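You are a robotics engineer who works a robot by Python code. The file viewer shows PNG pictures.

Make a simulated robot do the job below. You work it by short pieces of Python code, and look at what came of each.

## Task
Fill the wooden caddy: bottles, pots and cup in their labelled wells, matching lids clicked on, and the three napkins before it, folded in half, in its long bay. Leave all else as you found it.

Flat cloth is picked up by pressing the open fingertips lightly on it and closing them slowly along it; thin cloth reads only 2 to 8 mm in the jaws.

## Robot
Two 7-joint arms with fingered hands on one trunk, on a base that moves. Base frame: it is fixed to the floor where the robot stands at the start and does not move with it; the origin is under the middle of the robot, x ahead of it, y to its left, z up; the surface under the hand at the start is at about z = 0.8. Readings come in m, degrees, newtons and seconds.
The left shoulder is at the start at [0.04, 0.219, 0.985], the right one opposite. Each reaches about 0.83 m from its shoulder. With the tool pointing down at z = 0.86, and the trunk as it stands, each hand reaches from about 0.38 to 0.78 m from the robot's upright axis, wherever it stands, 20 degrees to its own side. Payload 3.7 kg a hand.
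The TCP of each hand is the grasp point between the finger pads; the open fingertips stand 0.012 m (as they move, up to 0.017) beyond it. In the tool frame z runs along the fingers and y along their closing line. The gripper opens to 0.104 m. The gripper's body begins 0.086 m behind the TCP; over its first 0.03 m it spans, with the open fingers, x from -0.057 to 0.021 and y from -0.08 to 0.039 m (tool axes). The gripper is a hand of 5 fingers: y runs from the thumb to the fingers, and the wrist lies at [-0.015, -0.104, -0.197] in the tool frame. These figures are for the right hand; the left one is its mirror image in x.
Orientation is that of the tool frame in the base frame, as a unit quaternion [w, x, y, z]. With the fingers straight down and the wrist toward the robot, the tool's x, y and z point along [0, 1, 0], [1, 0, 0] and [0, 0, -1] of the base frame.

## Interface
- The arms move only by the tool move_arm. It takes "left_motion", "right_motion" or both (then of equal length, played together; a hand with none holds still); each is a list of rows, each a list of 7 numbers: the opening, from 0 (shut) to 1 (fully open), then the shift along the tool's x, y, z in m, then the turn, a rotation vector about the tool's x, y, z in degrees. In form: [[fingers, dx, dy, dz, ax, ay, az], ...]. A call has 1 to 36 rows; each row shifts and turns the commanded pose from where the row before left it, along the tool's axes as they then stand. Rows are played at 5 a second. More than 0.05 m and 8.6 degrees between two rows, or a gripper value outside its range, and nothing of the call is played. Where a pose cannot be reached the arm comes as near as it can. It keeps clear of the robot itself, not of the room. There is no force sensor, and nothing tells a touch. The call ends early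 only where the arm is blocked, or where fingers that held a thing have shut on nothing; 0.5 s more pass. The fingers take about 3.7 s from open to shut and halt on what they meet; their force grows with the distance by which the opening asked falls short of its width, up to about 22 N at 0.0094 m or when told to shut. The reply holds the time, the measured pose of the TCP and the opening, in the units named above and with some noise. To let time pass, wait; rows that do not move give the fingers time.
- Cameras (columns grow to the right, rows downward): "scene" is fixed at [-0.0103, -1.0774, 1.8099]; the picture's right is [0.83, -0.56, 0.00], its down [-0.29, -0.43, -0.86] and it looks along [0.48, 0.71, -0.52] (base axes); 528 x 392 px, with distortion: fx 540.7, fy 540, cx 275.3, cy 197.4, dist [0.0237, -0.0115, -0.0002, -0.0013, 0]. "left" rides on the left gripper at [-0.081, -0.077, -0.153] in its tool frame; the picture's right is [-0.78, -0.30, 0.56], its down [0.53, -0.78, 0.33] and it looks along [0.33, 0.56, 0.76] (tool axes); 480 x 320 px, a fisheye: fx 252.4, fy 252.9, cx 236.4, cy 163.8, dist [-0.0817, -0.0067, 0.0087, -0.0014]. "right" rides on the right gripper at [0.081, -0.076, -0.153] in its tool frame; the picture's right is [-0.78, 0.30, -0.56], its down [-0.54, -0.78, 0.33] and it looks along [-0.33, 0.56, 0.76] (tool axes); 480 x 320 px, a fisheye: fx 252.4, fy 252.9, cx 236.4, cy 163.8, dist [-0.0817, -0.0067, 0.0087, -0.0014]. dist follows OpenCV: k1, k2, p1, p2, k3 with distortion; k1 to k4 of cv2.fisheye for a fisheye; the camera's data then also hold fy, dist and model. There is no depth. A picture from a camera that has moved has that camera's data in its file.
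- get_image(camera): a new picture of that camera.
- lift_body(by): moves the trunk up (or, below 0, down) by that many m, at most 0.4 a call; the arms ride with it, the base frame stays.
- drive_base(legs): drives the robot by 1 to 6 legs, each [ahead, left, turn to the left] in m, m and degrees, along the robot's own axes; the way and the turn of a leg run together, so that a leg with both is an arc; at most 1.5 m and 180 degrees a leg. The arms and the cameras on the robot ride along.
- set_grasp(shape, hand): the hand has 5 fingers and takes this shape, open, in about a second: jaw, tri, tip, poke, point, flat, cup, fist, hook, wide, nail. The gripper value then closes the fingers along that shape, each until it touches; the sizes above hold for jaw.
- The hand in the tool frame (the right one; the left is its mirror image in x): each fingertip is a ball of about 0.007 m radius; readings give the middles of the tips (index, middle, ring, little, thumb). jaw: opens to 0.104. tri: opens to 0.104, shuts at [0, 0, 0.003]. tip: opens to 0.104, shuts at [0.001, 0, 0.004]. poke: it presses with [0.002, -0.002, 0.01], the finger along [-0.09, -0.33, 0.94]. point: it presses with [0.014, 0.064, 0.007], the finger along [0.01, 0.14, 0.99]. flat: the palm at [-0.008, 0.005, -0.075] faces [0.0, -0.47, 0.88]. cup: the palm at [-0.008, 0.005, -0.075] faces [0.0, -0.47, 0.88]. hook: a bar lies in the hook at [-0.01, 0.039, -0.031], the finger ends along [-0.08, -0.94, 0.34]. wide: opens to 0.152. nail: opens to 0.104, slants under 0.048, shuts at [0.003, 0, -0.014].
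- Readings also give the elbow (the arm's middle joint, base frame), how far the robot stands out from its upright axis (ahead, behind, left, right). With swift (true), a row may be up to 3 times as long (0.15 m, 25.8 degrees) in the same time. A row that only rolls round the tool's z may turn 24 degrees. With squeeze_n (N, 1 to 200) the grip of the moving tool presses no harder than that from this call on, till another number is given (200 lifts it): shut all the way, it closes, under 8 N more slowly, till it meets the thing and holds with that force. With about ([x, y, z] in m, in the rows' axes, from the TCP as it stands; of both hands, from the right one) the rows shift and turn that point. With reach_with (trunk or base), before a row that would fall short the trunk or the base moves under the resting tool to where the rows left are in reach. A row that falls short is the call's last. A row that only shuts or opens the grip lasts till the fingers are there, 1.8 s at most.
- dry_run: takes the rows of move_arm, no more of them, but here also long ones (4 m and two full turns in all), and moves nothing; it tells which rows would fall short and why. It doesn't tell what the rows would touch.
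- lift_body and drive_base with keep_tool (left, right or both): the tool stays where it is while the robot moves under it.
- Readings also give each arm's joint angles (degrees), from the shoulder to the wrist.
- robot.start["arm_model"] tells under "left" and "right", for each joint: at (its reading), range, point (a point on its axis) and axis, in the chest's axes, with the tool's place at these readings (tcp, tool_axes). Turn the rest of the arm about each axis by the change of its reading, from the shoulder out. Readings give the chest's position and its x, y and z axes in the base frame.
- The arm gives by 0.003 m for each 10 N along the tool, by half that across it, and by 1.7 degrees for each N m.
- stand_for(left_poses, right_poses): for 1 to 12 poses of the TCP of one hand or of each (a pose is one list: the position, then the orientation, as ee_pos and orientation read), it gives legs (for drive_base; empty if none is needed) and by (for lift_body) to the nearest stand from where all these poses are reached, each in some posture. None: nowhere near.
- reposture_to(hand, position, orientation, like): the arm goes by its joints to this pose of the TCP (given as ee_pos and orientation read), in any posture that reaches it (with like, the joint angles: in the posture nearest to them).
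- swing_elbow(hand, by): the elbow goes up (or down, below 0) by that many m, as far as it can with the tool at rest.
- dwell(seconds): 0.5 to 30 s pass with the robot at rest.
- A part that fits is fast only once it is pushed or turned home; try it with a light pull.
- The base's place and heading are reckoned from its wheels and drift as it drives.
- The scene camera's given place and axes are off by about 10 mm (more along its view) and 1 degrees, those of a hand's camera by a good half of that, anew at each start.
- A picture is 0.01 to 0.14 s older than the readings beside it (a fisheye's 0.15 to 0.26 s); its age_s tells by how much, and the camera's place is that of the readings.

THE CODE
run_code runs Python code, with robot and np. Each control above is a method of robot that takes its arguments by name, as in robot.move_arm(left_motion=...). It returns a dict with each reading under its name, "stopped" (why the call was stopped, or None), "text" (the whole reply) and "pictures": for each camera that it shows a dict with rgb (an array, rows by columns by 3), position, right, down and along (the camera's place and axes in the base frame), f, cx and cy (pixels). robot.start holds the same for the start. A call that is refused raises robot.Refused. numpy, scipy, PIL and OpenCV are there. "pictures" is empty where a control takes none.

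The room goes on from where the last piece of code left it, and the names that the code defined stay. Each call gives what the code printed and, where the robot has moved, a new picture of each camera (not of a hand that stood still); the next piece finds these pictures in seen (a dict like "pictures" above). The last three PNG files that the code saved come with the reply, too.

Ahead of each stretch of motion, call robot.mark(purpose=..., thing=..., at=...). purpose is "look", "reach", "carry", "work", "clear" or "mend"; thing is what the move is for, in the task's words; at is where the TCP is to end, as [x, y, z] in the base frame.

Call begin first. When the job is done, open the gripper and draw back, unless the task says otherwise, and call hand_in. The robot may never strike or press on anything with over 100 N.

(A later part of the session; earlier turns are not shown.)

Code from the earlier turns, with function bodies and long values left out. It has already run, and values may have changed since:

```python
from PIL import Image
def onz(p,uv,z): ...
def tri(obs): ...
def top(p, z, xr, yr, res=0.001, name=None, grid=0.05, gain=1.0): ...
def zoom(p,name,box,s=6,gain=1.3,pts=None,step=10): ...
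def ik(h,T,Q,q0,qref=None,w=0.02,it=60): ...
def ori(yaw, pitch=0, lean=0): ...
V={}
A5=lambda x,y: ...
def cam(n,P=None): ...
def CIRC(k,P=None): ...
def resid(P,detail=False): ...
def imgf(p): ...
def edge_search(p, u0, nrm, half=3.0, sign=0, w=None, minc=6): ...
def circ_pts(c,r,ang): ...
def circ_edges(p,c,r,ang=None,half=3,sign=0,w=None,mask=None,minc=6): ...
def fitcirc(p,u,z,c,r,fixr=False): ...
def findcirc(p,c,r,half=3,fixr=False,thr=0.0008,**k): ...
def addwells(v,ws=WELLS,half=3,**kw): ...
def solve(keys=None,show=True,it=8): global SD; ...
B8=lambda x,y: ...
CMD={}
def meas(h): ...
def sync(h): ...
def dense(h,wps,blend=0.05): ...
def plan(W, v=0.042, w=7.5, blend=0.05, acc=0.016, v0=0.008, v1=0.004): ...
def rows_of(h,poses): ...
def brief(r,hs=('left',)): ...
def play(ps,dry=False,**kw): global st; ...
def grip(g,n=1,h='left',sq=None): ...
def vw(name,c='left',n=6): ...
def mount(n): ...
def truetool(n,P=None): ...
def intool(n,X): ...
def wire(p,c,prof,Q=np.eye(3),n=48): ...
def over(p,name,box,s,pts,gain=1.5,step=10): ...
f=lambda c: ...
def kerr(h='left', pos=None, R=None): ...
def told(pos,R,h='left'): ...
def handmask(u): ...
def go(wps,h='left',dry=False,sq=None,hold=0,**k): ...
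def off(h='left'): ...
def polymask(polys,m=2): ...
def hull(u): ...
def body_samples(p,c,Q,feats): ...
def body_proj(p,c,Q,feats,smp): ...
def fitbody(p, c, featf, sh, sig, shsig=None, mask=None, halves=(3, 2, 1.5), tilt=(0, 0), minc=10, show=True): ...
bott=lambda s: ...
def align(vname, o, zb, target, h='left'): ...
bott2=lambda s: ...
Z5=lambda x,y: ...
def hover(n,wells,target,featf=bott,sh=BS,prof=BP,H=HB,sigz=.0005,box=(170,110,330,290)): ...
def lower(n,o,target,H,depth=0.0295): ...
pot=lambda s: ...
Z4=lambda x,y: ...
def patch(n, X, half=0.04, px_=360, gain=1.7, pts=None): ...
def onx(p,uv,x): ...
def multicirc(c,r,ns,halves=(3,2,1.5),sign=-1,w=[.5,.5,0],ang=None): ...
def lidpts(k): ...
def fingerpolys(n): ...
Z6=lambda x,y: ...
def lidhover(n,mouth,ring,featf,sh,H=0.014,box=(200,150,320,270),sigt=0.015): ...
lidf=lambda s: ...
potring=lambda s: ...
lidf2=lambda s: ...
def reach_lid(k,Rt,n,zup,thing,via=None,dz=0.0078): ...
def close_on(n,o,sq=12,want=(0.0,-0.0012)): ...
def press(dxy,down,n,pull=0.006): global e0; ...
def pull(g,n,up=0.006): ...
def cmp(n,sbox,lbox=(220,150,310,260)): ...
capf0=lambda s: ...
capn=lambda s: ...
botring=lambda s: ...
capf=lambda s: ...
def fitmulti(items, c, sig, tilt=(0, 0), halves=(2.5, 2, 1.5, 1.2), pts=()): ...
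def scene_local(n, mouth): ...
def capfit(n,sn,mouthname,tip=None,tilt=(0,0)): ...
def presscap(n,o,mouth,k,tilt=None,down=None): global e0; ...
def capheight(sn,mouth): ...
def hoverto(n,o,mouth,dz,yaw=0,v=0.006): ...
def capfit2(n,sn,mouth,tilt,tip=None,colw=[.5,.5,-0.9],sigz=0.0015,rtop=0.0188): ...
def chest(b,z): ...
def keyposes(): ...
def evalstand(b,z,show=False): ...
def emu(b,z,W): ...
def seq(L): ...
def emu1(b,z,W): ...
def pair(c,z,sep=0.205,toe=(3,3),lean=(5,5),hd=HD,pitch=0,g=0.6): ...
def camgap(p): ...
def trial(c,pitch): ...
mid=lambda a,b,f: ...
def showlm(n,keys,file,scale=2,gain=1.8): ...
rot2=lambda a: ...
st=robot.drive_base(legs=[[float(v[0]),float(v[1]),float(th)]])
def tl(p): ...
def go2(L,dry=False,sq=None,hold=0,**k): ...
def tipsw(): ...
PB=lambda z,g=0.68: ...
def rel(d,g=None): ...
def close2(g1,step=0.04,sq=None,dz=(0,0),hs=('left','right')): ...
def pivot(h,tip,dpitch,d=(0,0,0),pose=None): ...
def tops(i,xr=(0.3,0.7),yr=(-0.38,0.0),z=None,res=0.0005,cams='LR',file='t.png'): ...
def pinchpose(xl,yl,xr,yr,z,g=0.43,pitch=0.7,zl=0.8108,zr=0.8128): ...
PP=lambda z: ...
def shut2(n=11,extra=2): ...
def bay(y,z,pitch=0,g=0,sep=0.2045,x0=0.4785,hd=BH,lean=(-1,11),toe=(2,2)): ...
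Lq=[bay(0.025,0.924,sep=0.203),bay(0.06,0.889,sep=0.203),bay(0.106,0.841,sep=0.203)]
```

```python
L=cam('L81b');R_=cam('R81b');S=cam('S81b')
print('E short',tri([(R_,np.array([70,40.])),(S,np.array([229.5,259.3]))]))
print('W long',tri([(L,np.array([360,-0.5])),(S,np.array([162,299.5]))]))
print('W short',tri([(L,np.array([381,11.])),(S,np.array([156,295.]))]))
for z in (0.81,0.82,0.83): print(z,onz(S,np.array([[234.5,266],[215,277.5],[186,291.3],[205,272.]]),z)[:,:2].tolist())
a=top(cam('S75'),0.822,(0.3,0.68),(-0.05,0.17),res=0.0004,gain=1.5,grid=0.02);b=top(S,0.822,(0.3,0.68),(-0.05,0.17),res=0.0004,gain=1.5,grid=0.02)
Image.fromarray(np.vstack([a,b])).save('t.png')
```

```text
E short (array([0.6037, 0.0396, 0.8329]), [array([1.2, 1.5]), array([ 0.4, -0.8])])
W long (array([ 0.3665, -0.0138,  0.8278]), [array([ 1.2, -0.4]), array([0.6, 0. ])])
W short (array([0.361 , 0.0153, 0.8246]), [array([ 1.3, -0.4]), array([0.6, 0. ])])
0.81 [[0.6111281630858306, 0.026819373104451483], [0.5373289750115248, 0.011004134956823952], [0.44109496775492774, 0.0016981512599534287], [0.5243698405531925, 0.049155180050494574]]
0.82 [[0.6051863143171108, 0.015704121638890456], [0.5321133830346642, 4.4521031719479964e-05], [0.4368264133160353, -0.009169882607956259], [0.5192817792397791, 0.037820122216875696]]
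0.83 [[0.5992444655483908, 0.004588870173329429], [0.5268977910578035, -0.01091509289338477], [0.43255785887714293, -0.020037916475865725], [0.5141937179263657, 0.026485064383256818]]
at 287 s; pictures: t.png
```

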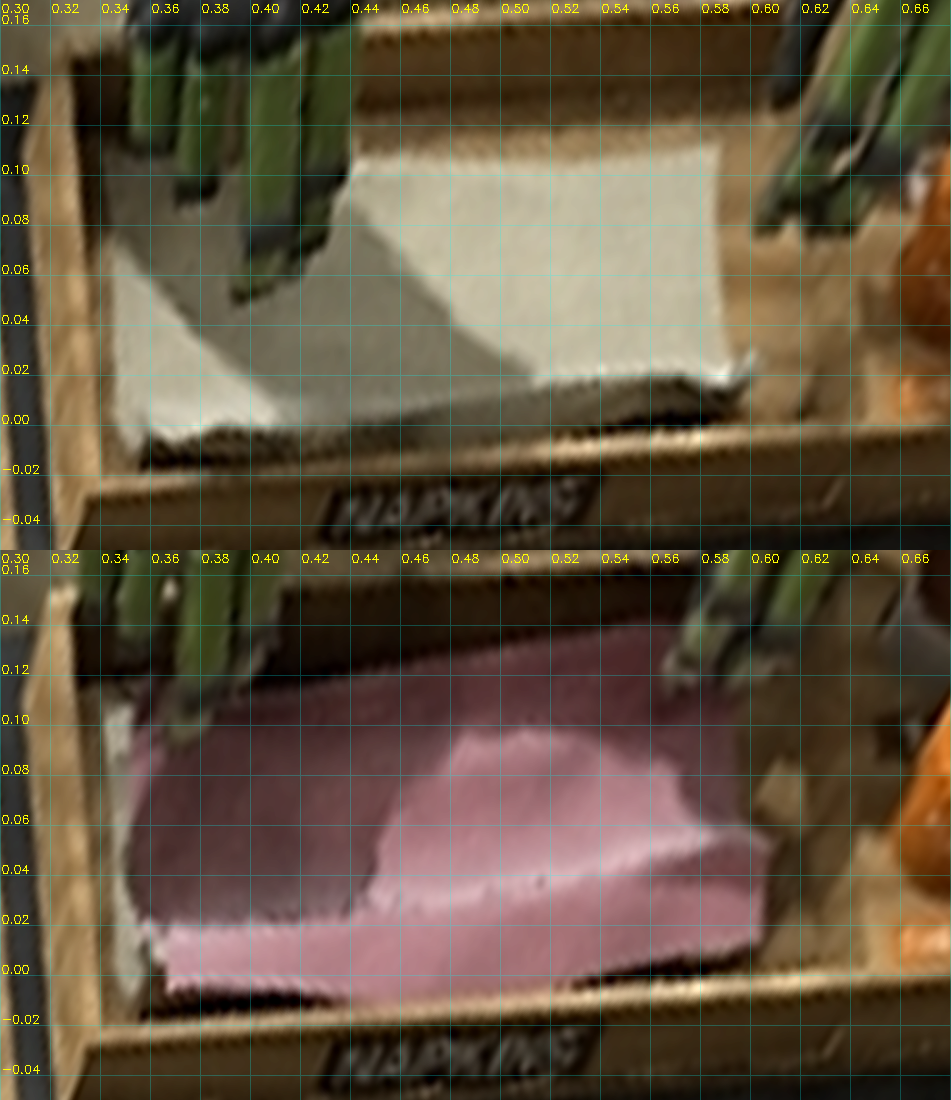

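```python
Lq=[bay(0.065,0.888,sep=0.203),bay(0.028,0.922,sep=0.203,hd=-85.3),bay(0.012,0.941,sep=0.203,hd=-85)]
robot.mark(purpose="mend", thing="pink napkin", at=[float(x) for x in Lq[-1]['left'][0]])
go2(Lq,v=0.013,blend=0.015,acc=0.005,hold=2);tipsw()
vw('L82','left',8);vw('R82','right',8);vw('S82','scene',16)
zoom(V['L82'],'z1.png',(220,50,480,280),4,1.8);zoom(V['R82'],'z2.png',(0,70,260,300),4,2.3);zoom(V['S82'],'z3.png',(135,225,255,320),9,2.0)
```

```text
camgap 0.066 rows 14
t 289.5 stopped None {"left joints allow a turn about the tool's z of": [230.0, -100.0], "right joints allow a turn about the tool's z of": [160.0, -190.0]}
left [0.5825 0.0217 0.9397] err mm [-1.1  1.   0.2] deg [-0.24  0.14 -0.18] w 0.0047 elbow [0.8739, 0.114, 1.2159] q [111.5, 11.6, -105.7, 109.1, 69.9, -83.2, 107.2]
right [0.3819 0.0028 0.9417] err mm [-0.1 -0.8  0.8] deg [-0.02 -0.01 -0.13] w 0.008 elbow [0.1279, 0.3219, 1.0989] q [86.2, 64.5, -79.8, 114.5, 74.8, -62.0, 44.8]
left w 0.0047 tool [[-0.0081, 0.0088, 0.0028], [0.0085, 0.0083, 0.0027], [0.0, -0.004, 0.0019]] z [0.9368 0.9372 0.9378]
right w 0.008 tool [[0.0081, 0.0061, 0.0016], [-0.0088, 0.0103, 0.0027], [0.0018, -0.0026, -0.0001]] z [0.9417 0.9374 0.9421]
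at 290 s; pictures: scene, right, left, z1.png, z2.png, z3.png
```

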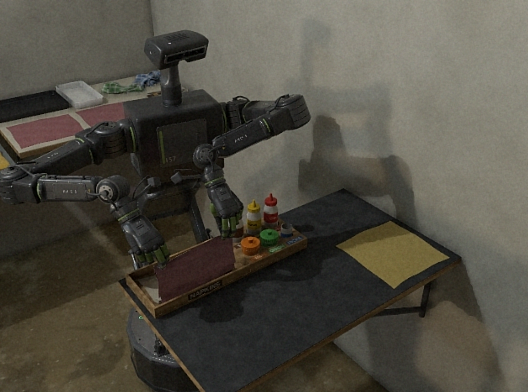

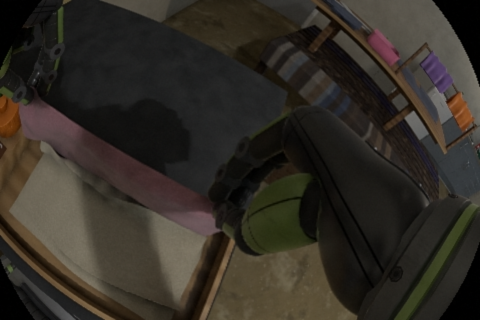

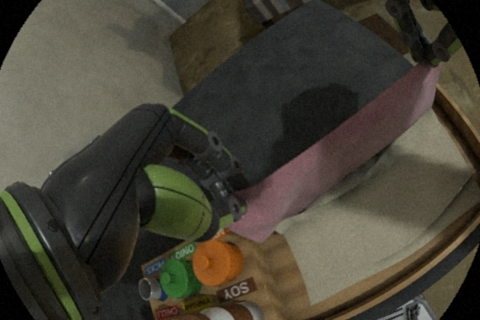

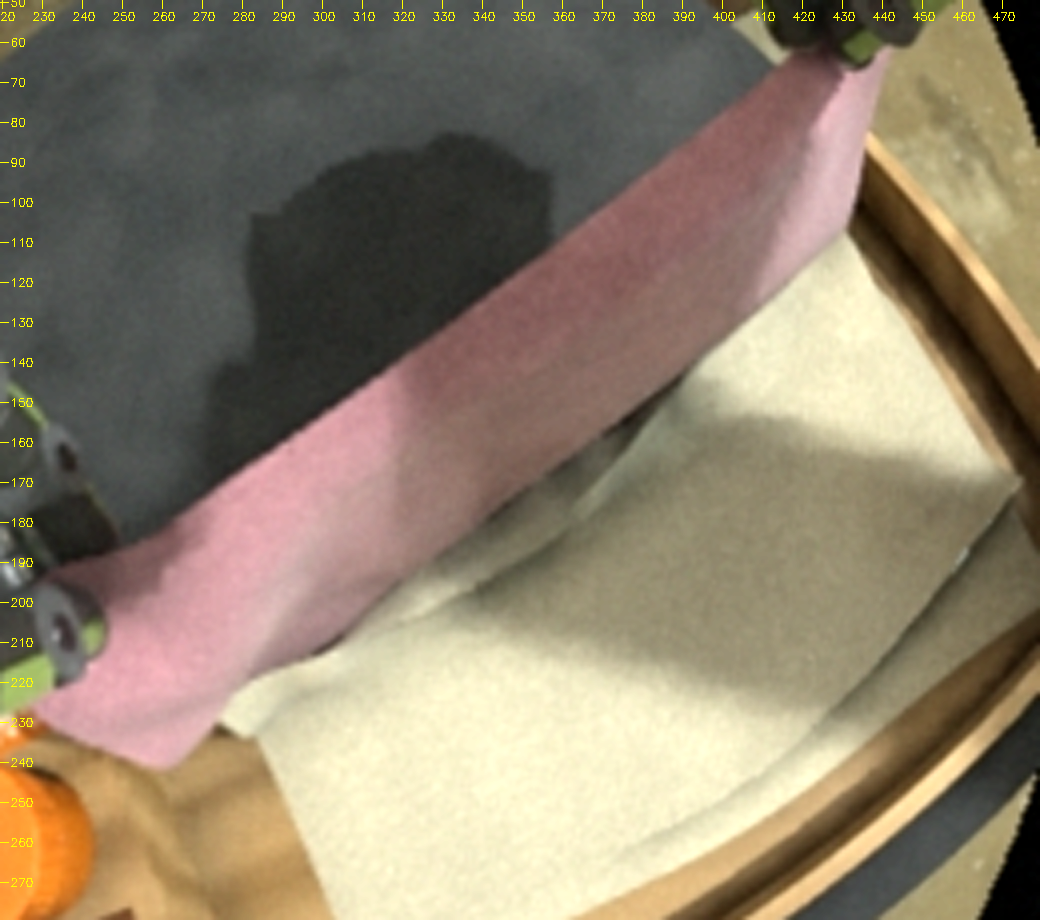

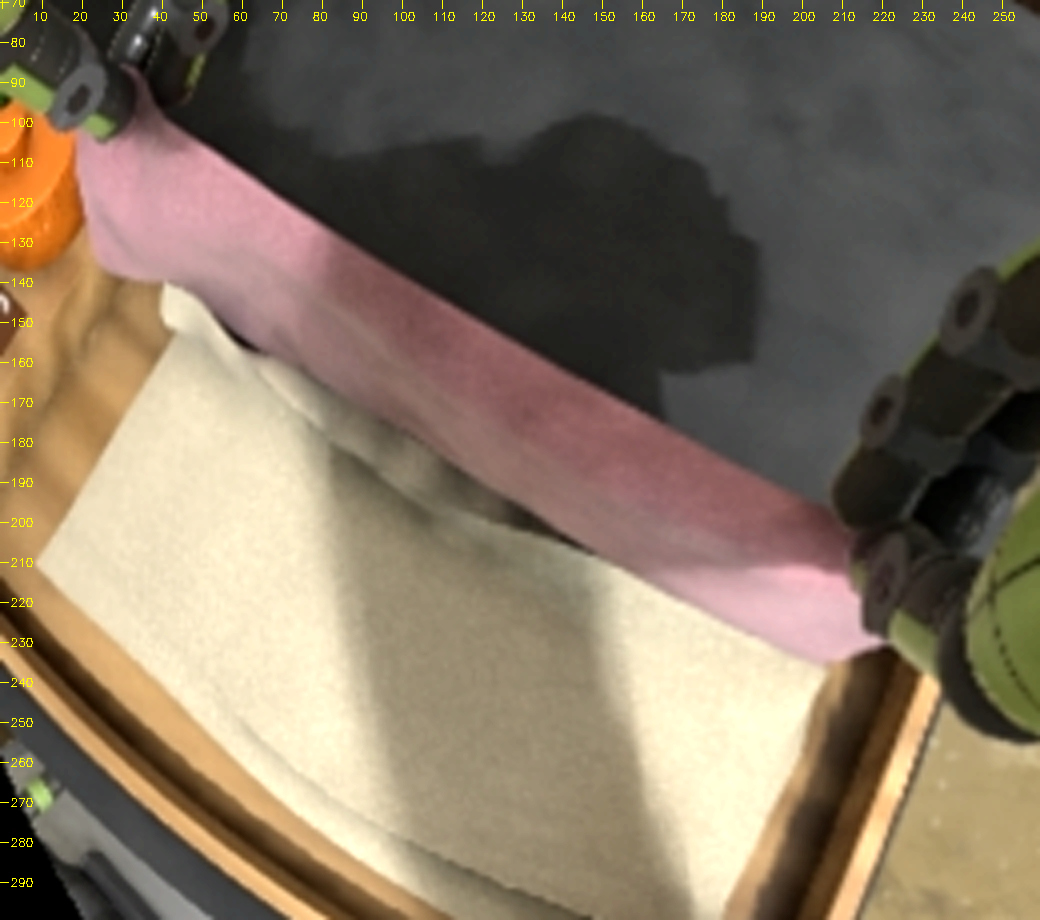

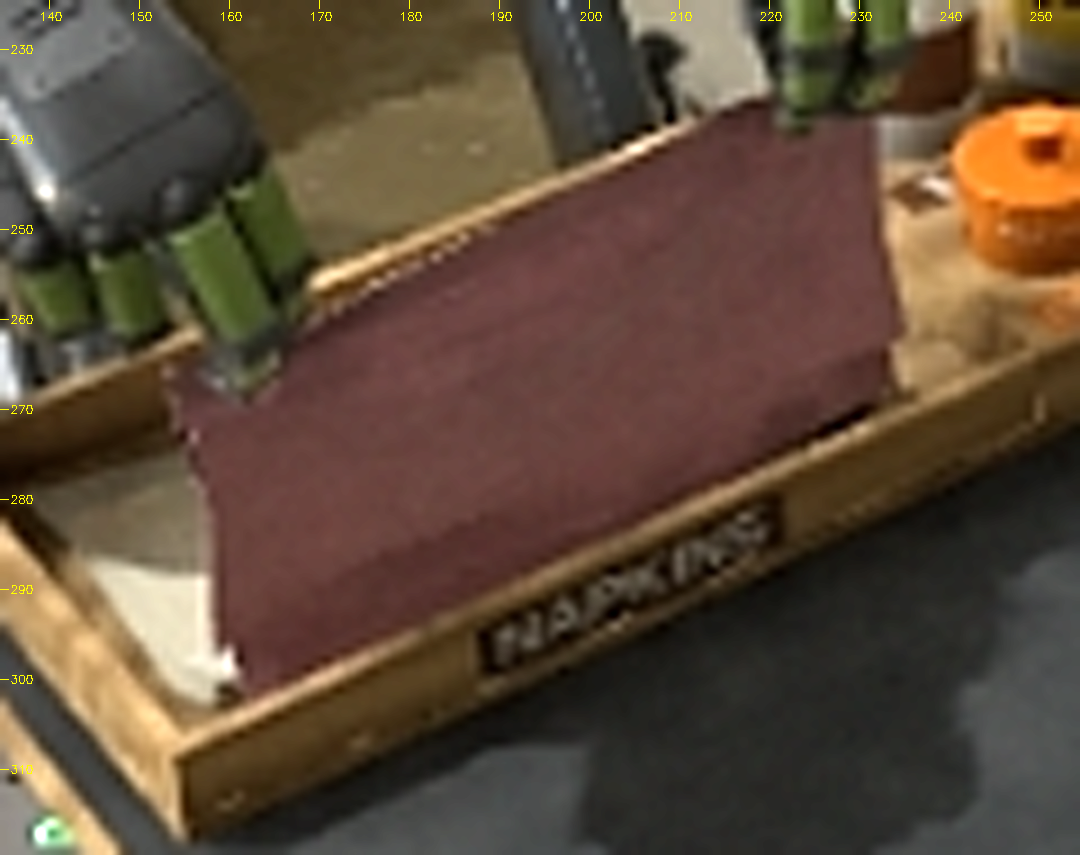

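```python
vw('L82b','left',24);vw('R82b','right',24)
L=cam('L82b');R_=cam('R82b');S=cam('S82')
ims=[top(c,0.812,(0.33,0.64),(-0.03,0.14),res=0.0003,gain=g,grid=0.02) for c,g in ((L,1.6),(R_,2.0))]
Image.fromarray(np.vstack(ims)).save('t.png')
zoom(V['L82b'],'z1.png',(255,170,365,260),9,1.5);zoom(V['R82b'],'z2.png',(25,125,135,215),9,1.9)
print(tri([(L,np.array([280.5,234.])),(R_,np.array([43,152.]))]), L['position'],R_['position'])
```

```text
(array([0.6072, 0.0278, 0.8053]), [array([0.8, 0.8]), array([ 0.3, -1. ])]) [0.4957 0.1009 1.0898] [0.4131 0.0798 1.1036]
at 290 s; pictures: t.png, z1.png, z2.png
```

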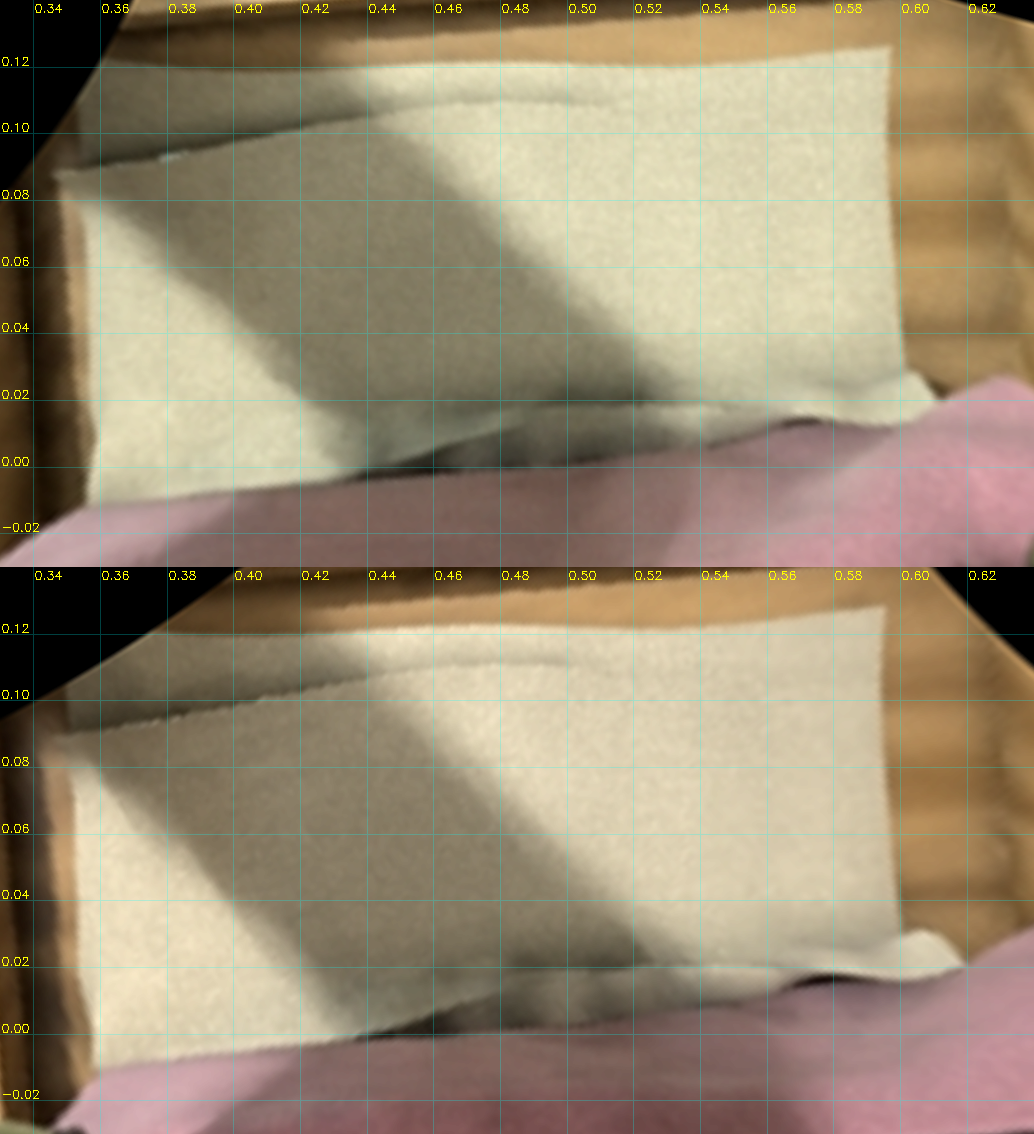

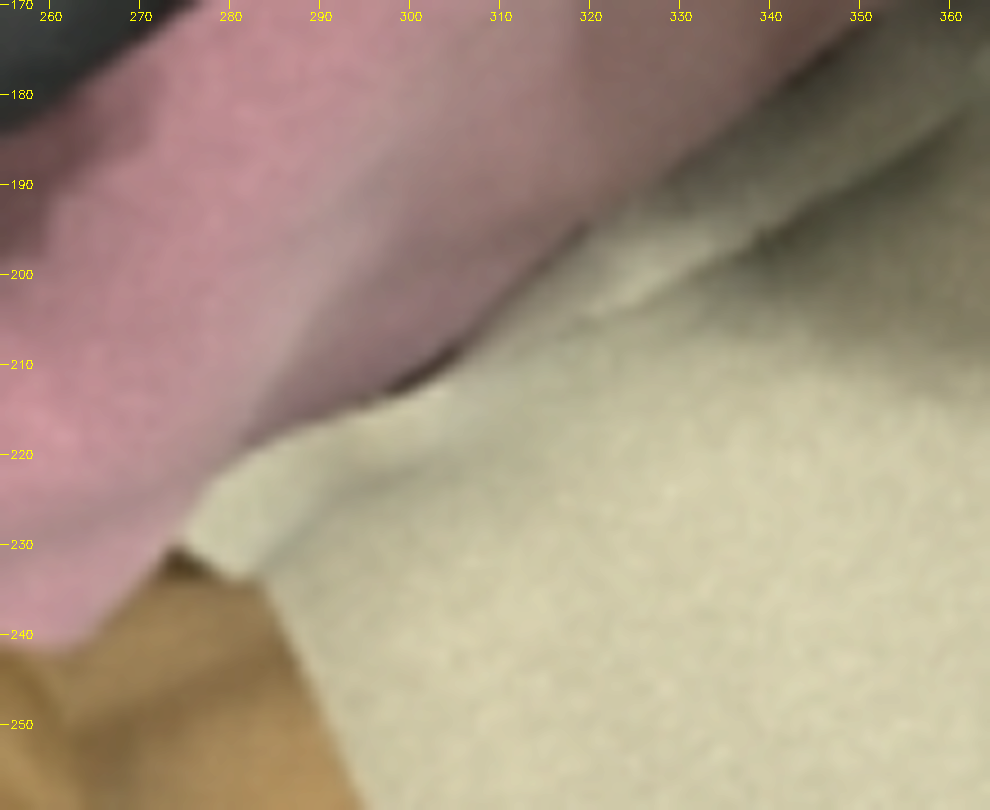

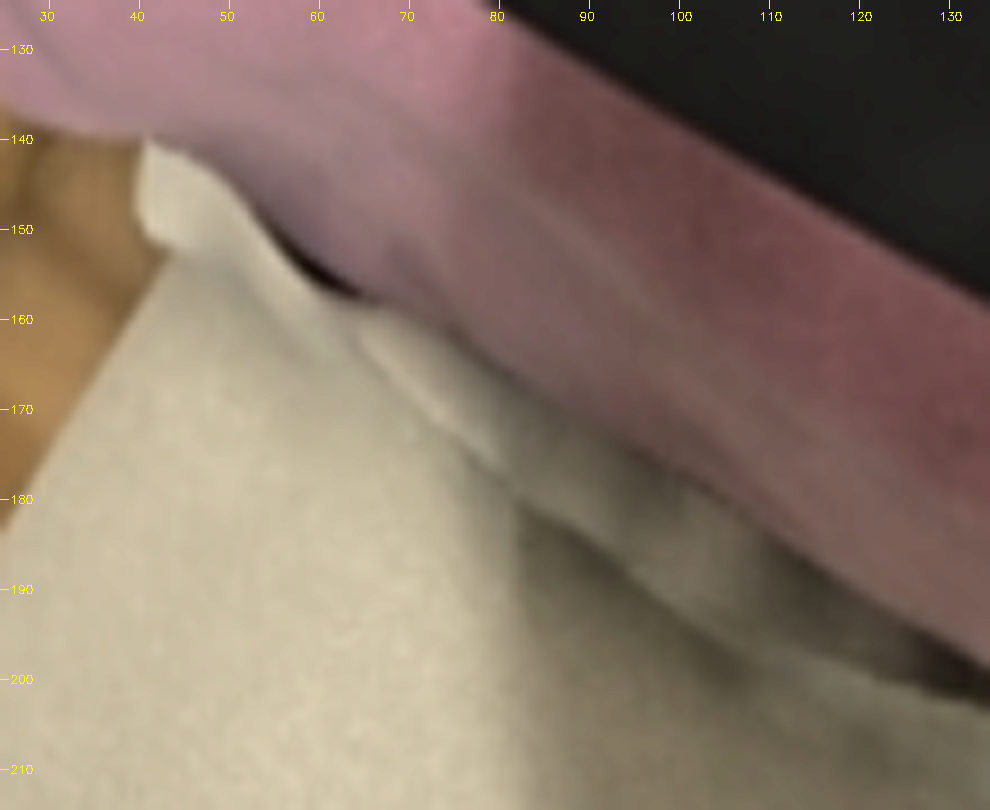

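```python
k=dict(sep=0.203,hd=-85)
Lq=[bay(0.016,0.924,**k),bay(0.034,0.903,**k),bay(0.066,0.871,**k),bay(0.1,0.842,**k)]
robot.mark(purpose="carry", thing="pink napkin", at=[float(x) for x in Lq[-1]['left'][0]])
go2(Lq,v=0.01,blend=0.01,acc=0.005,hold=2);tipsw()
tops(83,(0.3,0.7),(-0.08,0.2),z=0.822)
zoom(vw('S83','scene',24),'z3.png',(135,240,245,315),10,1.7)
```

```text
camgap 0.0661 rows 16
t 292.8 stopped None {"left joints allow a turn about the tool's z of": [90.0, -60.0], "right joints allow a turn about the tool's z of": [120.0, -210.0]}
left [0.5756 0.1103 0.8408] err mm [-1.2  1.  -0.2] deg [ 0.13 -0.03 -0.2 ] w 0.0047 elbow [0.8251, 0.1, 1.1612] q [101.5, 2.9, -112.6, 119.9, 59.2, -88.4, 129.3]
right [0.3745 0.0909 0.8417] err mm [-1.  -0.7 -0.3] deg [-0.04  0.01  0.13] w 0.008 elbow [0.107, 0.395, 1.0778] q [70.8, 77.5, -85.2, 130.6, 55.7, -49.1, 54.4]
left w 0.0047 tool [[-0.0081, 0.0088, 0.0028], [0.008, 0.0078, 0.003], [0.0, -0.004, 0.0019]] z [0.8379 0.8379 0.8389]
right w 0.008 tool [[0.0081, 0.0061, 0.0016], [-0.0088, 0.0103, 0.0027], [0.0018, -0.0026, -0.0001]] z [0.8417 0.8374 0.8421]
at 293 s; pictures: scene, right, left, t.png, z3.png
```

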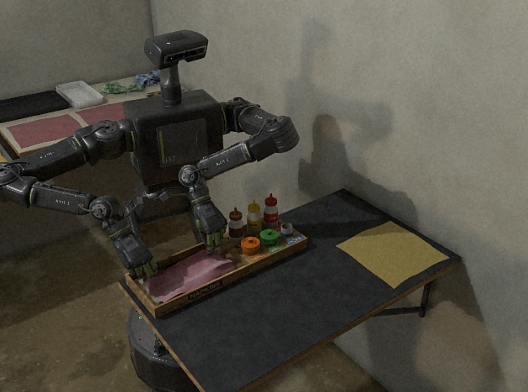

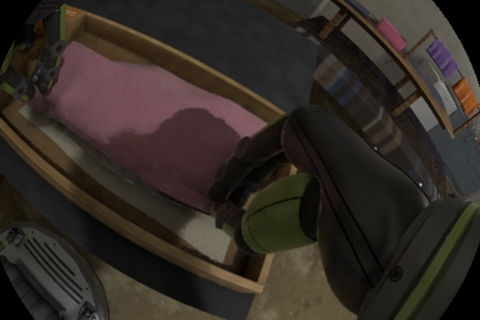

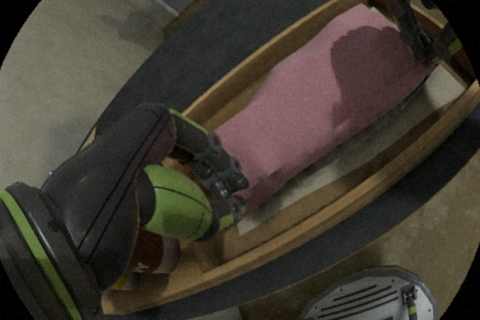

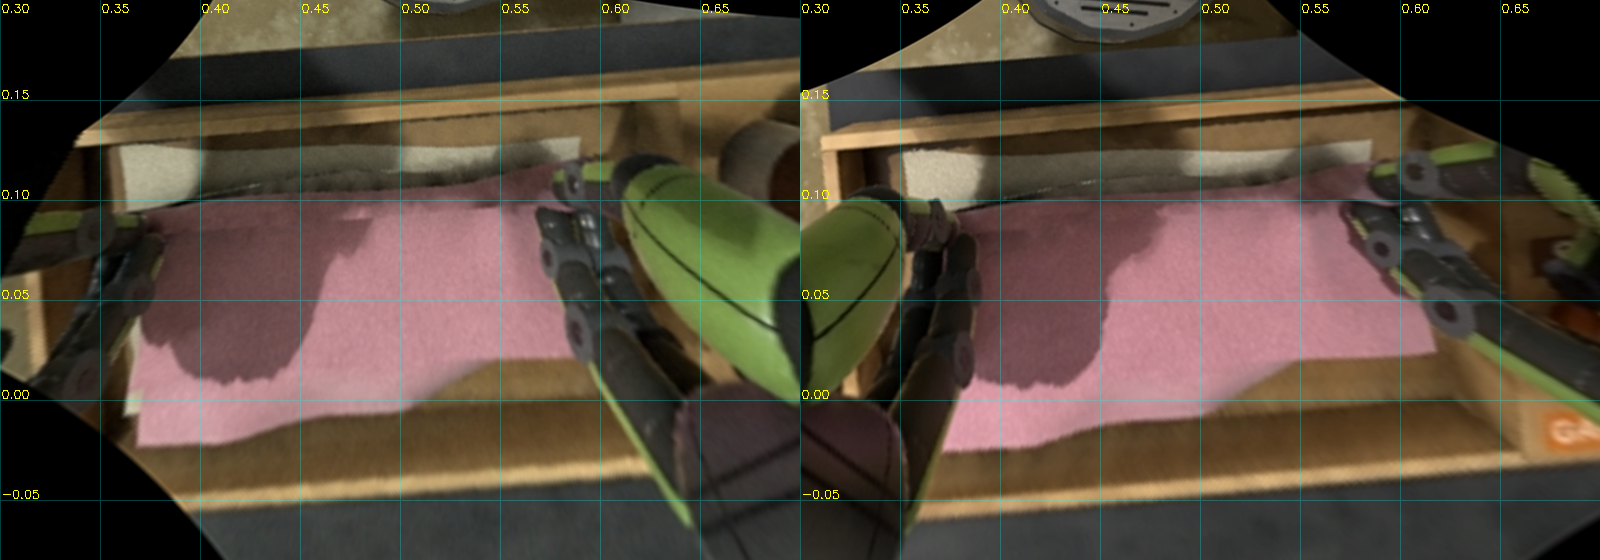

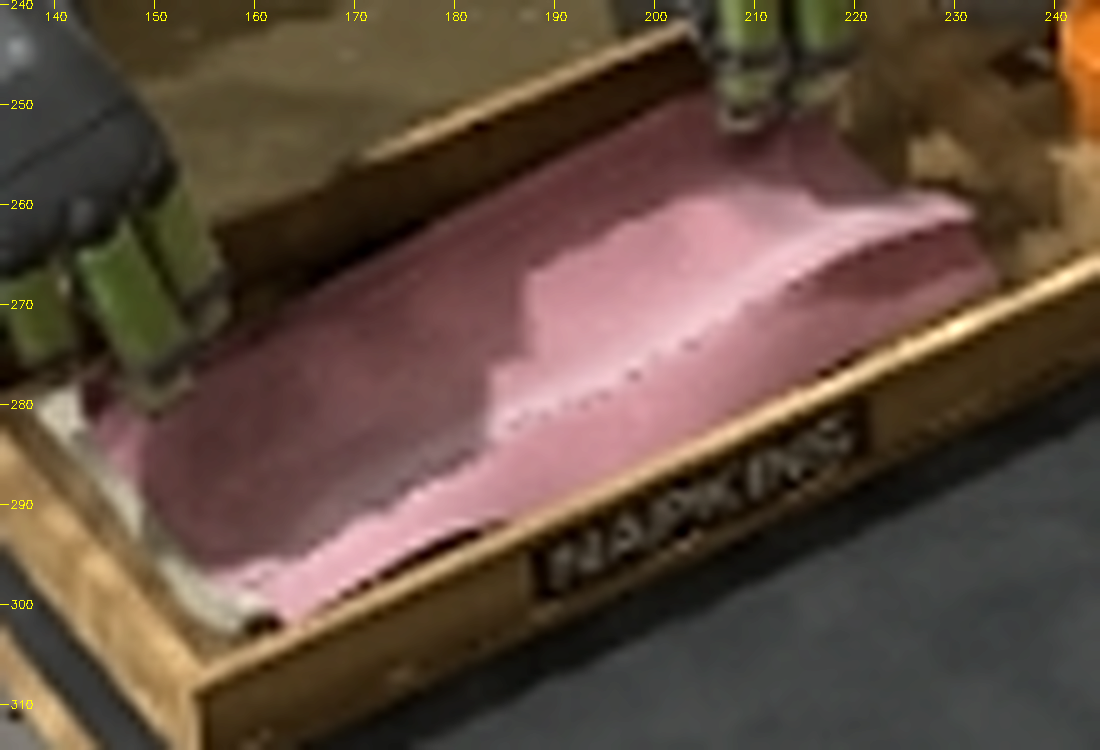

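```python
k=dict(sep=0.203,hd=-85)
go2([bay(0.099,0.834,**k)],v=0.005)
robot.mark(purpose="clear", thing="pink napkin", at=[float(x) for x in CMD['left'][0]+[0,0,0.06]])
ps={h:[(CMD[h][0],CMD[h][1],0.23)]*2 for h in ('left','right')}
play(ps);tipsw()
go2([rel((0,0.0,0.022),0.23),rel((0,-0.012,0.062),0.3)],v=0.014,hold=1);tipsw()
tops(84,(0.3,0.7),(-0.08,0.2),z=0.822)
zoom(vw('S84','scene',24),'z3.png',(125,235,245,315),9,1.7)
```

```text
camgap 0.0663 rows 2
t 293.7 stopped None {"left joints allow a turn about the tool's z of": [90.0, -60.0], "right joints allow a turn about the tool's z of": [120.0, -210.0]}
left [0.5748 0.1093 0.8333] err mm [-2.1  0.9  0.3] deg [ 0.12 -0.03 -0.19] w 0.0047 elbow [0.8231, 0.1001, 1.156] q [100.5, 2.6, -113.4, 119.3, 58.1, -88.0, 129.4]
right [0.3749 0.0902 0.8344] err mm [-0.7 -0.4  0.3] deg [-0.05  0.02  0.24] w 0.008 elbow [0.1081, 0.3931, 1.0759] q [69.8, 77.1, -85.6, 130.0, 54.2, -48.3, 55.0]
t 295.0 stopped None {"left joints allow a turn about the tool's z of": [90.0, -60.0], "right joints allow a turn about the tool's z of": [120.0, -210.0]}
left [0.5759 0.1091 0.8332] err mm [-1.   0.7  0.2] deg [ 0.12 -0.03 -0.19] w 0.025 elbow [0.8241, 0.0999, 1.156] q [100.5, 2.8, -113.4, 119.5, 58.1, -88.1, 129.5]
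right [0.3745 0.0902 0.8342] err mm [-1.1 -0.4  0.1] deg [-0.04  0.02  0.13] w 0.024 elbow [0.108, 0.394, 1.0759] q [69.8, 77.1, -85.7, 130.0, 54.3, -48.3, 55.0]
left w 0.025 tool [[-0.0092, 0.0199, 0.0041], [0.0086, 0.0193, 0.0048], [0.0001, -0.0199, 0.0033]] z [0.8289 0.8286 0.8299]
right w 0.024 tool [[0.0086, 0.0194, 0.0037], [-0.0091, 0.0186, 0.0043], [0.0008, -0.0196, 0.0024]] z [0.8322 0.8282 0.832 ]
camgap 0.0663 rows 6
t 296.4 stopped None {"left joints allow a turn about the tool's z of": [80.0, -70.0], "right joints allow a turn about the tool's z of": [120.0, -210.0]}
left [0.5756 0.0975 0.8954] err mm [-1.3  1.1  0.4] deg [ 0.01 -0.03 -0.08] w 0.031 elbow [0.8419, 0.1071, 1.1949] q [107.3, 6.0, -106.4, 119.6, 66.5, -89.2, 123.0]
right [0.375  0.0787 0.8966] err mm [-0.6  0.1  0.5] deg [-0.05  0.02  0.24] w 0.0275 elbow [0.108, 0.3871, 1.093] q [80.7, 76.8, -83.5, 130.0, 67.2, -55.7, 50.4]
left w 0.031 tool [[-0.0098, 0.0227, 0.0037], [0.0084, 0.0235, 0.0038], [-0.0003, -0.0231, 0.0031]] z [0.8916 0.8918 0.8922]
right w 0.0275 tool [[0.0095, 0.0222, 0.0036], [-0.0088, 0.0228, 0.0038], [-0.0013, -0.0233, 0.004]] z [0.8949 0.8912 0.8924]
at 296 s; pictures: scene, right, left, t.png, z3.png
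```

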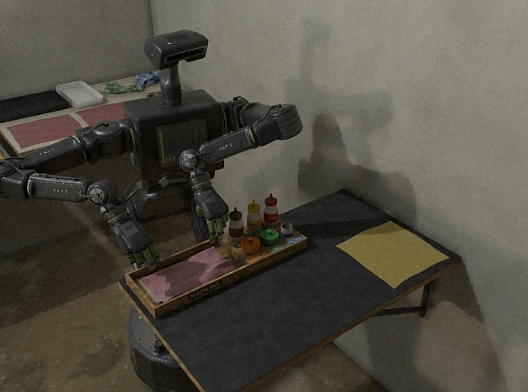

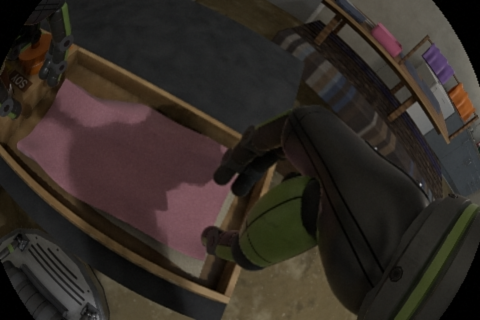

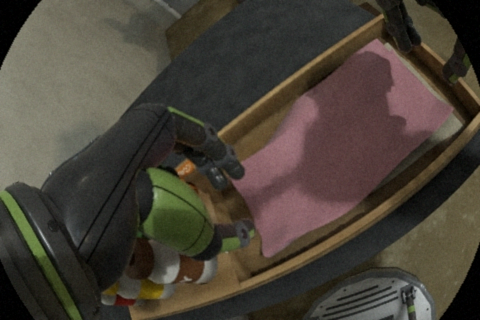

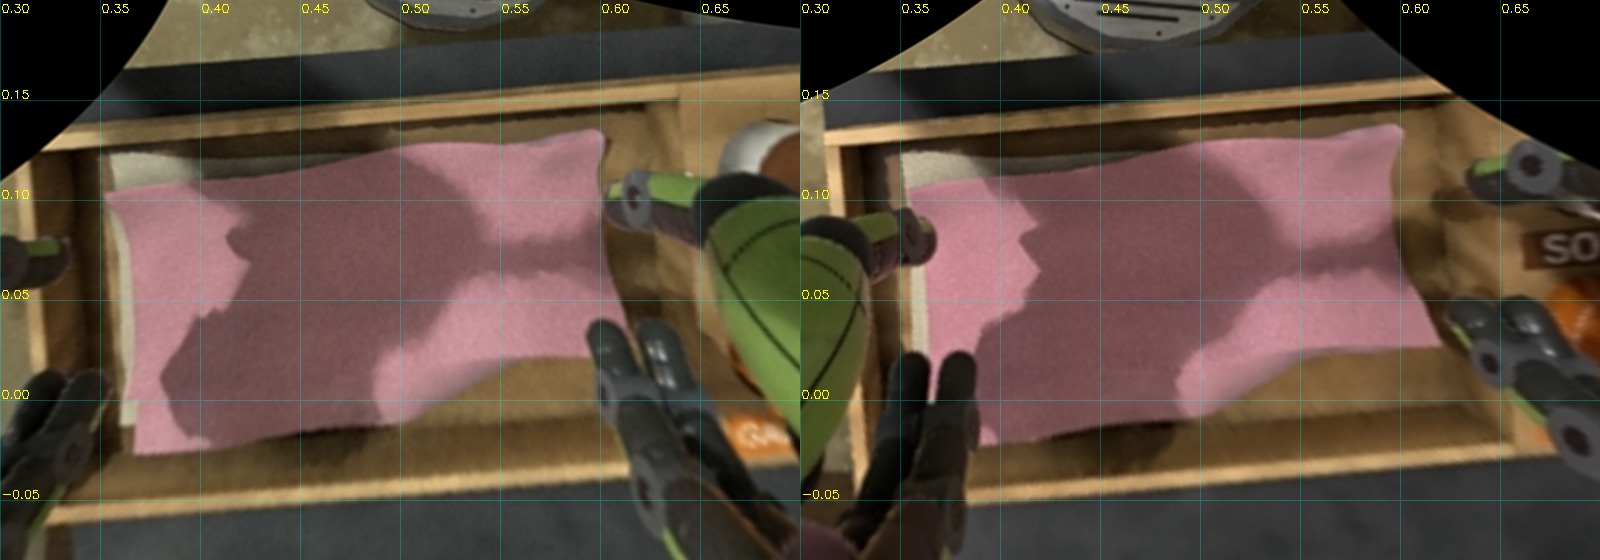

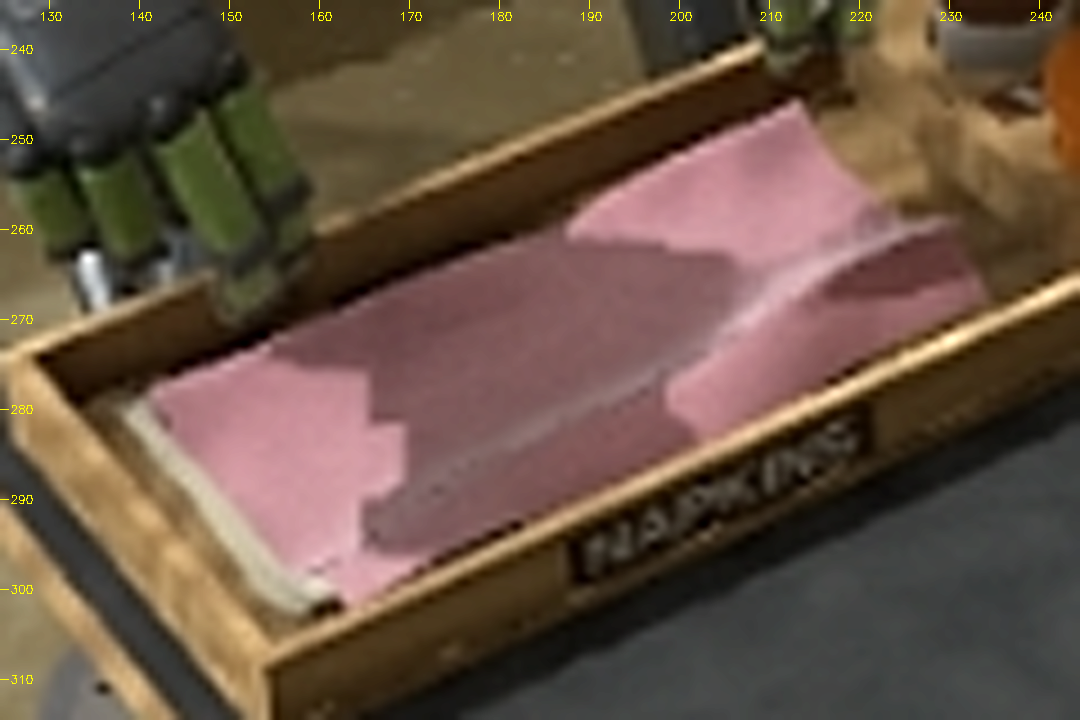

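```python
IDX=np.array([-0.0085,0.0295,0.004])
def tipat(p,lean,pitch=-3,hd=-87,g=0.43):
    R=ori(hd,pitch,lean);return (*told(np.array(p)-R@IDX,R,'left'),g)
rw=lambda x,y,z:(*told((x,y,z),ori(-84,0.7,5),'right'),0.43)
W=[{'left':tipat((0.585,-0.12,0.905),3),'right':rw(0.375,-0.06,0.91)},
   {'left':tipat((0.80,-0.165,0.89),12),'right':rw(0.38,-0.14,0.91)},
   {'left':tipat((0.965,-0.165,0.86),20),'right':rw(0.385,-0.17,0.905)}]
ps=plan(seq(W),blend=0.07)
A=np.array(st['chest axes']).T;c=np.array(st['chest position']);q=np.array(st['left_joint angles'])
for p,R,g in ps['left']:
    q,e,pt=ik('left',A.T@(p-c),A.T@R,q,w=0,it=12);print(np.round(p,3),np.round(c+A@pt[3],3),np.round(q))
go2(W,dry=True,blend=0.07)
```

```text
[0.578 0.081 0.896] [0.849 0.106 1.194] [ 107.    8. -107.  118.   66.  -88.  120.]
[0.581 0.052 0.898] [0.859 0.106 1.193] [ 107.    9. -108.  113.   66.  -85.  114.]
[0.584 0.013 0.901] [0.867 0.105 1.19 ] [ 107.   11. -108.  106.   67.  -81.  106.]
[ 0.587 -0.026  0.904] [0.869 0.104 1.186] [ 106.   11. -109.   98.   68.  -78.   99.]
[ 0.599 -0.064  0.906] [0.874 0.103 1.182] [ 105.   12. -109.   91.   69.  -75.   91.]
[ 0.626 -0.091  0.906] [0.887 0.104 1.179] [ 105.   15. -110.   87.   70.  -74.   84.]
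[ 0.663 -0.105  0.905] [0.91  0.107 1.179] [ 105.   19. -111.   88.   69.  -73.   81.]
[ 0.701 -0.113  0.902] [0.935 0.113 1.179] [ 106.   23. -113.   89.   69.  -72.   77.]
[ 0.74  -0.121  0.9  ] [0.958 0.12  1.178] [ 106.   28. -114.   90.   68.  -70.   74.]
[ 0.778 -0.128  0.896] [0.98  0.129 1.177] [ 106.   32. -116.   90.   67.  -69.   70.]
[ 0.817 -0.132  0.892] [1.    0.138 1.175] [ 107.   36. -117.   91.   66.  -68.   67.]
[ 0.856 -0.135  0.886] [1.02  0.149 1.172] [ 107.   40. -119.   91.   64.  -66.   63.]
[ 0.895 -0.135  0.88 ] [1.038 0.16  1.168] [ 107.   44. -121.   91.   63.  -65.   60.]
[ 0.932 -0.135  0.873] [1.054 0.172 1.164] [ 107.   47. -123.   91.   61.  -63.   57.]
[ 0.958 -0.135  0.868] [1.063 0.18  1.161] [ 107.   50. -124.   90.   60.  -62.   55.]
[ 0.97  -0.135  0.866] [1.068 0.183 1.159] [ 107.   51. -124.   90.   60.  -61.   53.]
camgap 0.0628 rows 16
16 rows: every row is in reach
left fingertips at the last pose, as now bent (base frame): [[0.962, -0.158, 0.859], [0.979, -0.157, 0.865], [0.972, -0.13, 0.927], [0.981, -0.129, 0.938], [0.968, -0.111, 0.865]]
right fingertips at the last pose, as now bent (base frame): [[0.398, -0.192, 0.902], [0.38, -0.194, 0.901], [0.356, -0.166, 0.958], [0.343, -0.166, 0.964], [0.383, -0.147, 0.901]]
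at 296 s; pictures: scene
```

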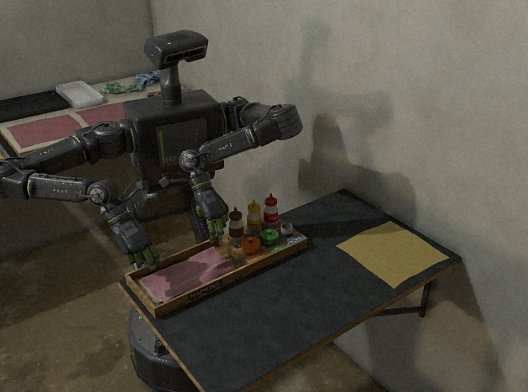

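```python
robot.mark(purpose="reach", thing="yellow napkin", at=[float(x) for x in W[-1]['left'][0]])
go2(W,blend=0.07,hold=2);print(st['stands out'])
tops(85,(0.85,1.25),(-0.36,0.0),cams='LS')
```

```text
camgap 0.0628 rows 18
t 300.7 stopped None {"left joints allow a turn about the tool's z of": [100.0, -120.0], "right joints allow a turn about the tool's z of": [90.0, -60.0]}
left [ 0.9679 -0.1345  0.8667] err mm [-2.3  0.2  0.5] deg [-0.03 -0.11 -0.03] w 0.044 elbow [1.0698, 0.184, 1.16] q [107.6, 50.4, -124.1, 90.9, 59.2, -62.1, 54.5]
right [ 0.3861 -0.1707  0.9051] err mm [-0.1 -1.   0.1] deg [-0.04  0.03 -0.15] w 0.0405 elbow [0.2219, 0.202, 1.0881] q [85.6, 36.8, -83.1, 70.5, 73.6, -56.3, 27.1]
[0.73, 0.38, 0.53, 0.46]
at 301 s; pictures: scene, right, left, t.png
```

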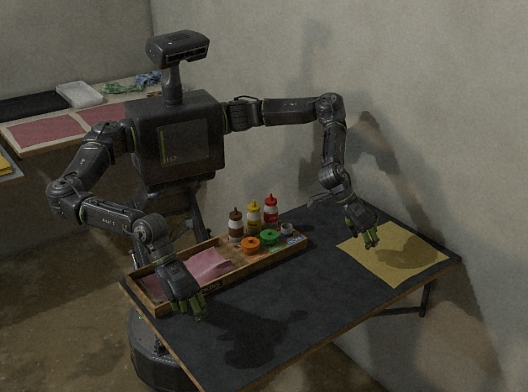

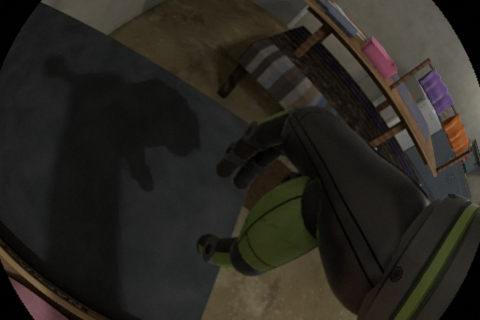

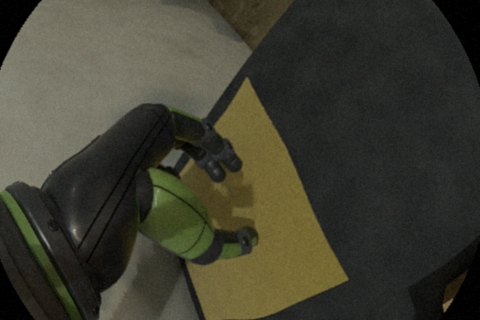

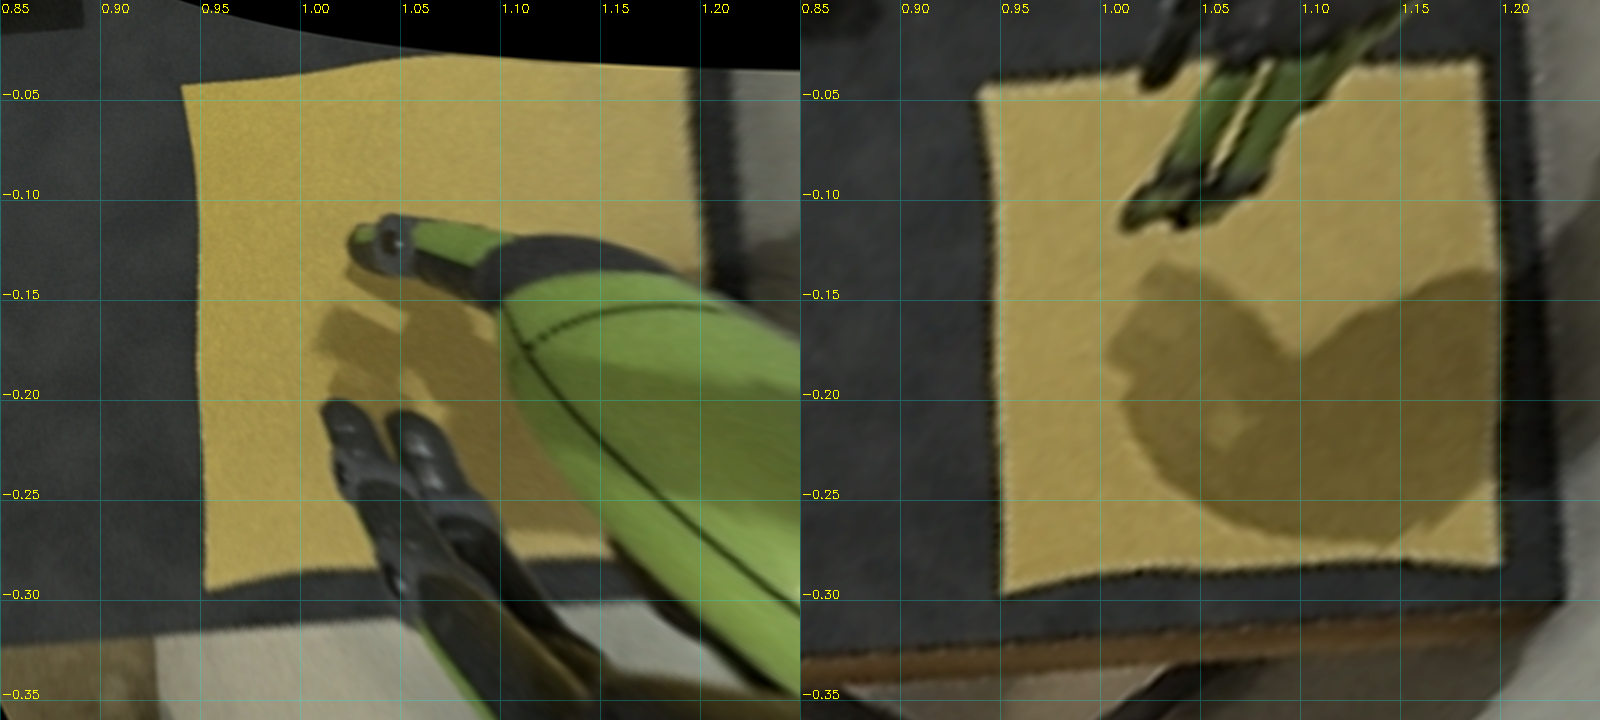

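```python
a=tipat((0.977,-0.164,0.815),20);b=tipat((0.977,-0.164,0.8045),20)
robot.mark(purpose="reach", thing="yellow napkin", at=[float(x) for x in b[0]])
go([a,b],v=[0.02,0.004],blend=0.005,hold=1);tipsw()
```

```text
t 302.5 stopped None {"left joints allow a turn about the tool's z of": [100.0, -110.0]}
left [ 0.9791 -0.1341  0.8129] err mm [-2.9 -0.6  2.1] deg [-0.41 -0.04  0.07] w 0.044 elbow [1.071, 0.1798, 1.13] q [99.5, 51.0, -122.6, 88.3, 53.0, -57.8, 57.6]
left w 0.044 tool [[-0.0077, 0.0288, 0.0046], [0.0087, 0.0299, 0.0041], [0.0001, -0.0301, 0.0031]] z [0.8047 0.8108 0.8113]
right w 0.0405 tool [[0.0088, 0.0291, 0.0037], [-0.0097, 0.029, 0.0034], [-0.0008, -0.0301, 0.0034]] z [0.9026 0.9013 0.9014]
at 302 s; pictures: scene, left
```

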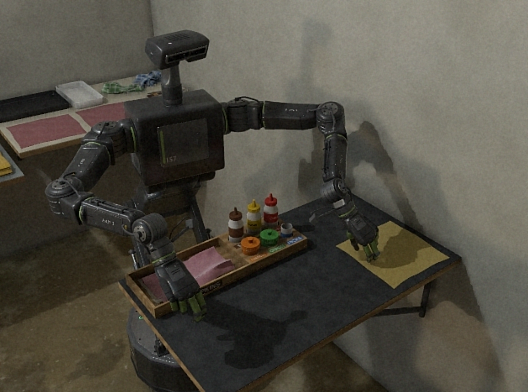

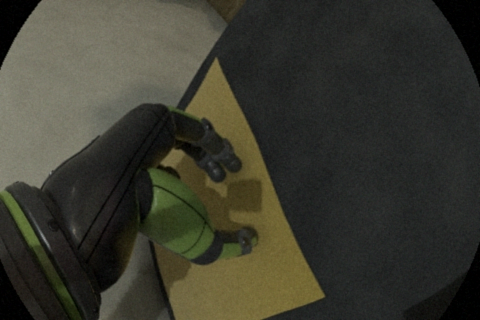

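```python
z=0.804
Lq=[tipat((0.977-0.32*f,-0.164-0.0165*f,z),l) for f,l in ((0.02,20),(0.25,18),(0.5,14),(0.75,10),(1,6))]
robot.mark(purpose="carry", thing="yellow napkin", at=[float(x) for x in Lq[-1][0]])
go(Lq,v=0.024,acc=0.004,v0=0.004,v1=0.003,hold=2);tipsw()
tops(86,(0.55,0.95),(-0.36,0.0),cams='LS')
```

```text
t 306.6 stopped None {"left joints allow a turn about the tool's z of": [90.0, -60.0]}
left [ 0.6614 -0.1512  0.8106] err mm [-2.5 -0.9  2.2] deg [-0.35 -0.22  0.05] w 0.0452 elbow [0.8858, 0.095, 1.105] q [91.0, 14.0, -110.0, 72.1, 59.9, -65.8, 76.6]
left w 0.0452 tool [[-0.0088, 0.0303, 0.0042], [0.0087, 0.0299, 0.0041], [0.0001, -0.0301, 0.0031]] z [0.8041 0.8062 0.8088]
right w 0.0405 tool [[0.0088, 0.0291, 0.0037], [-0.0097, 0.029, 0.0034], [-0.0008, -0.0301, 0.0034]] z [0.9022 0.9009 0.901 ]
at 307 s; pictures: scene, left, t.png
```

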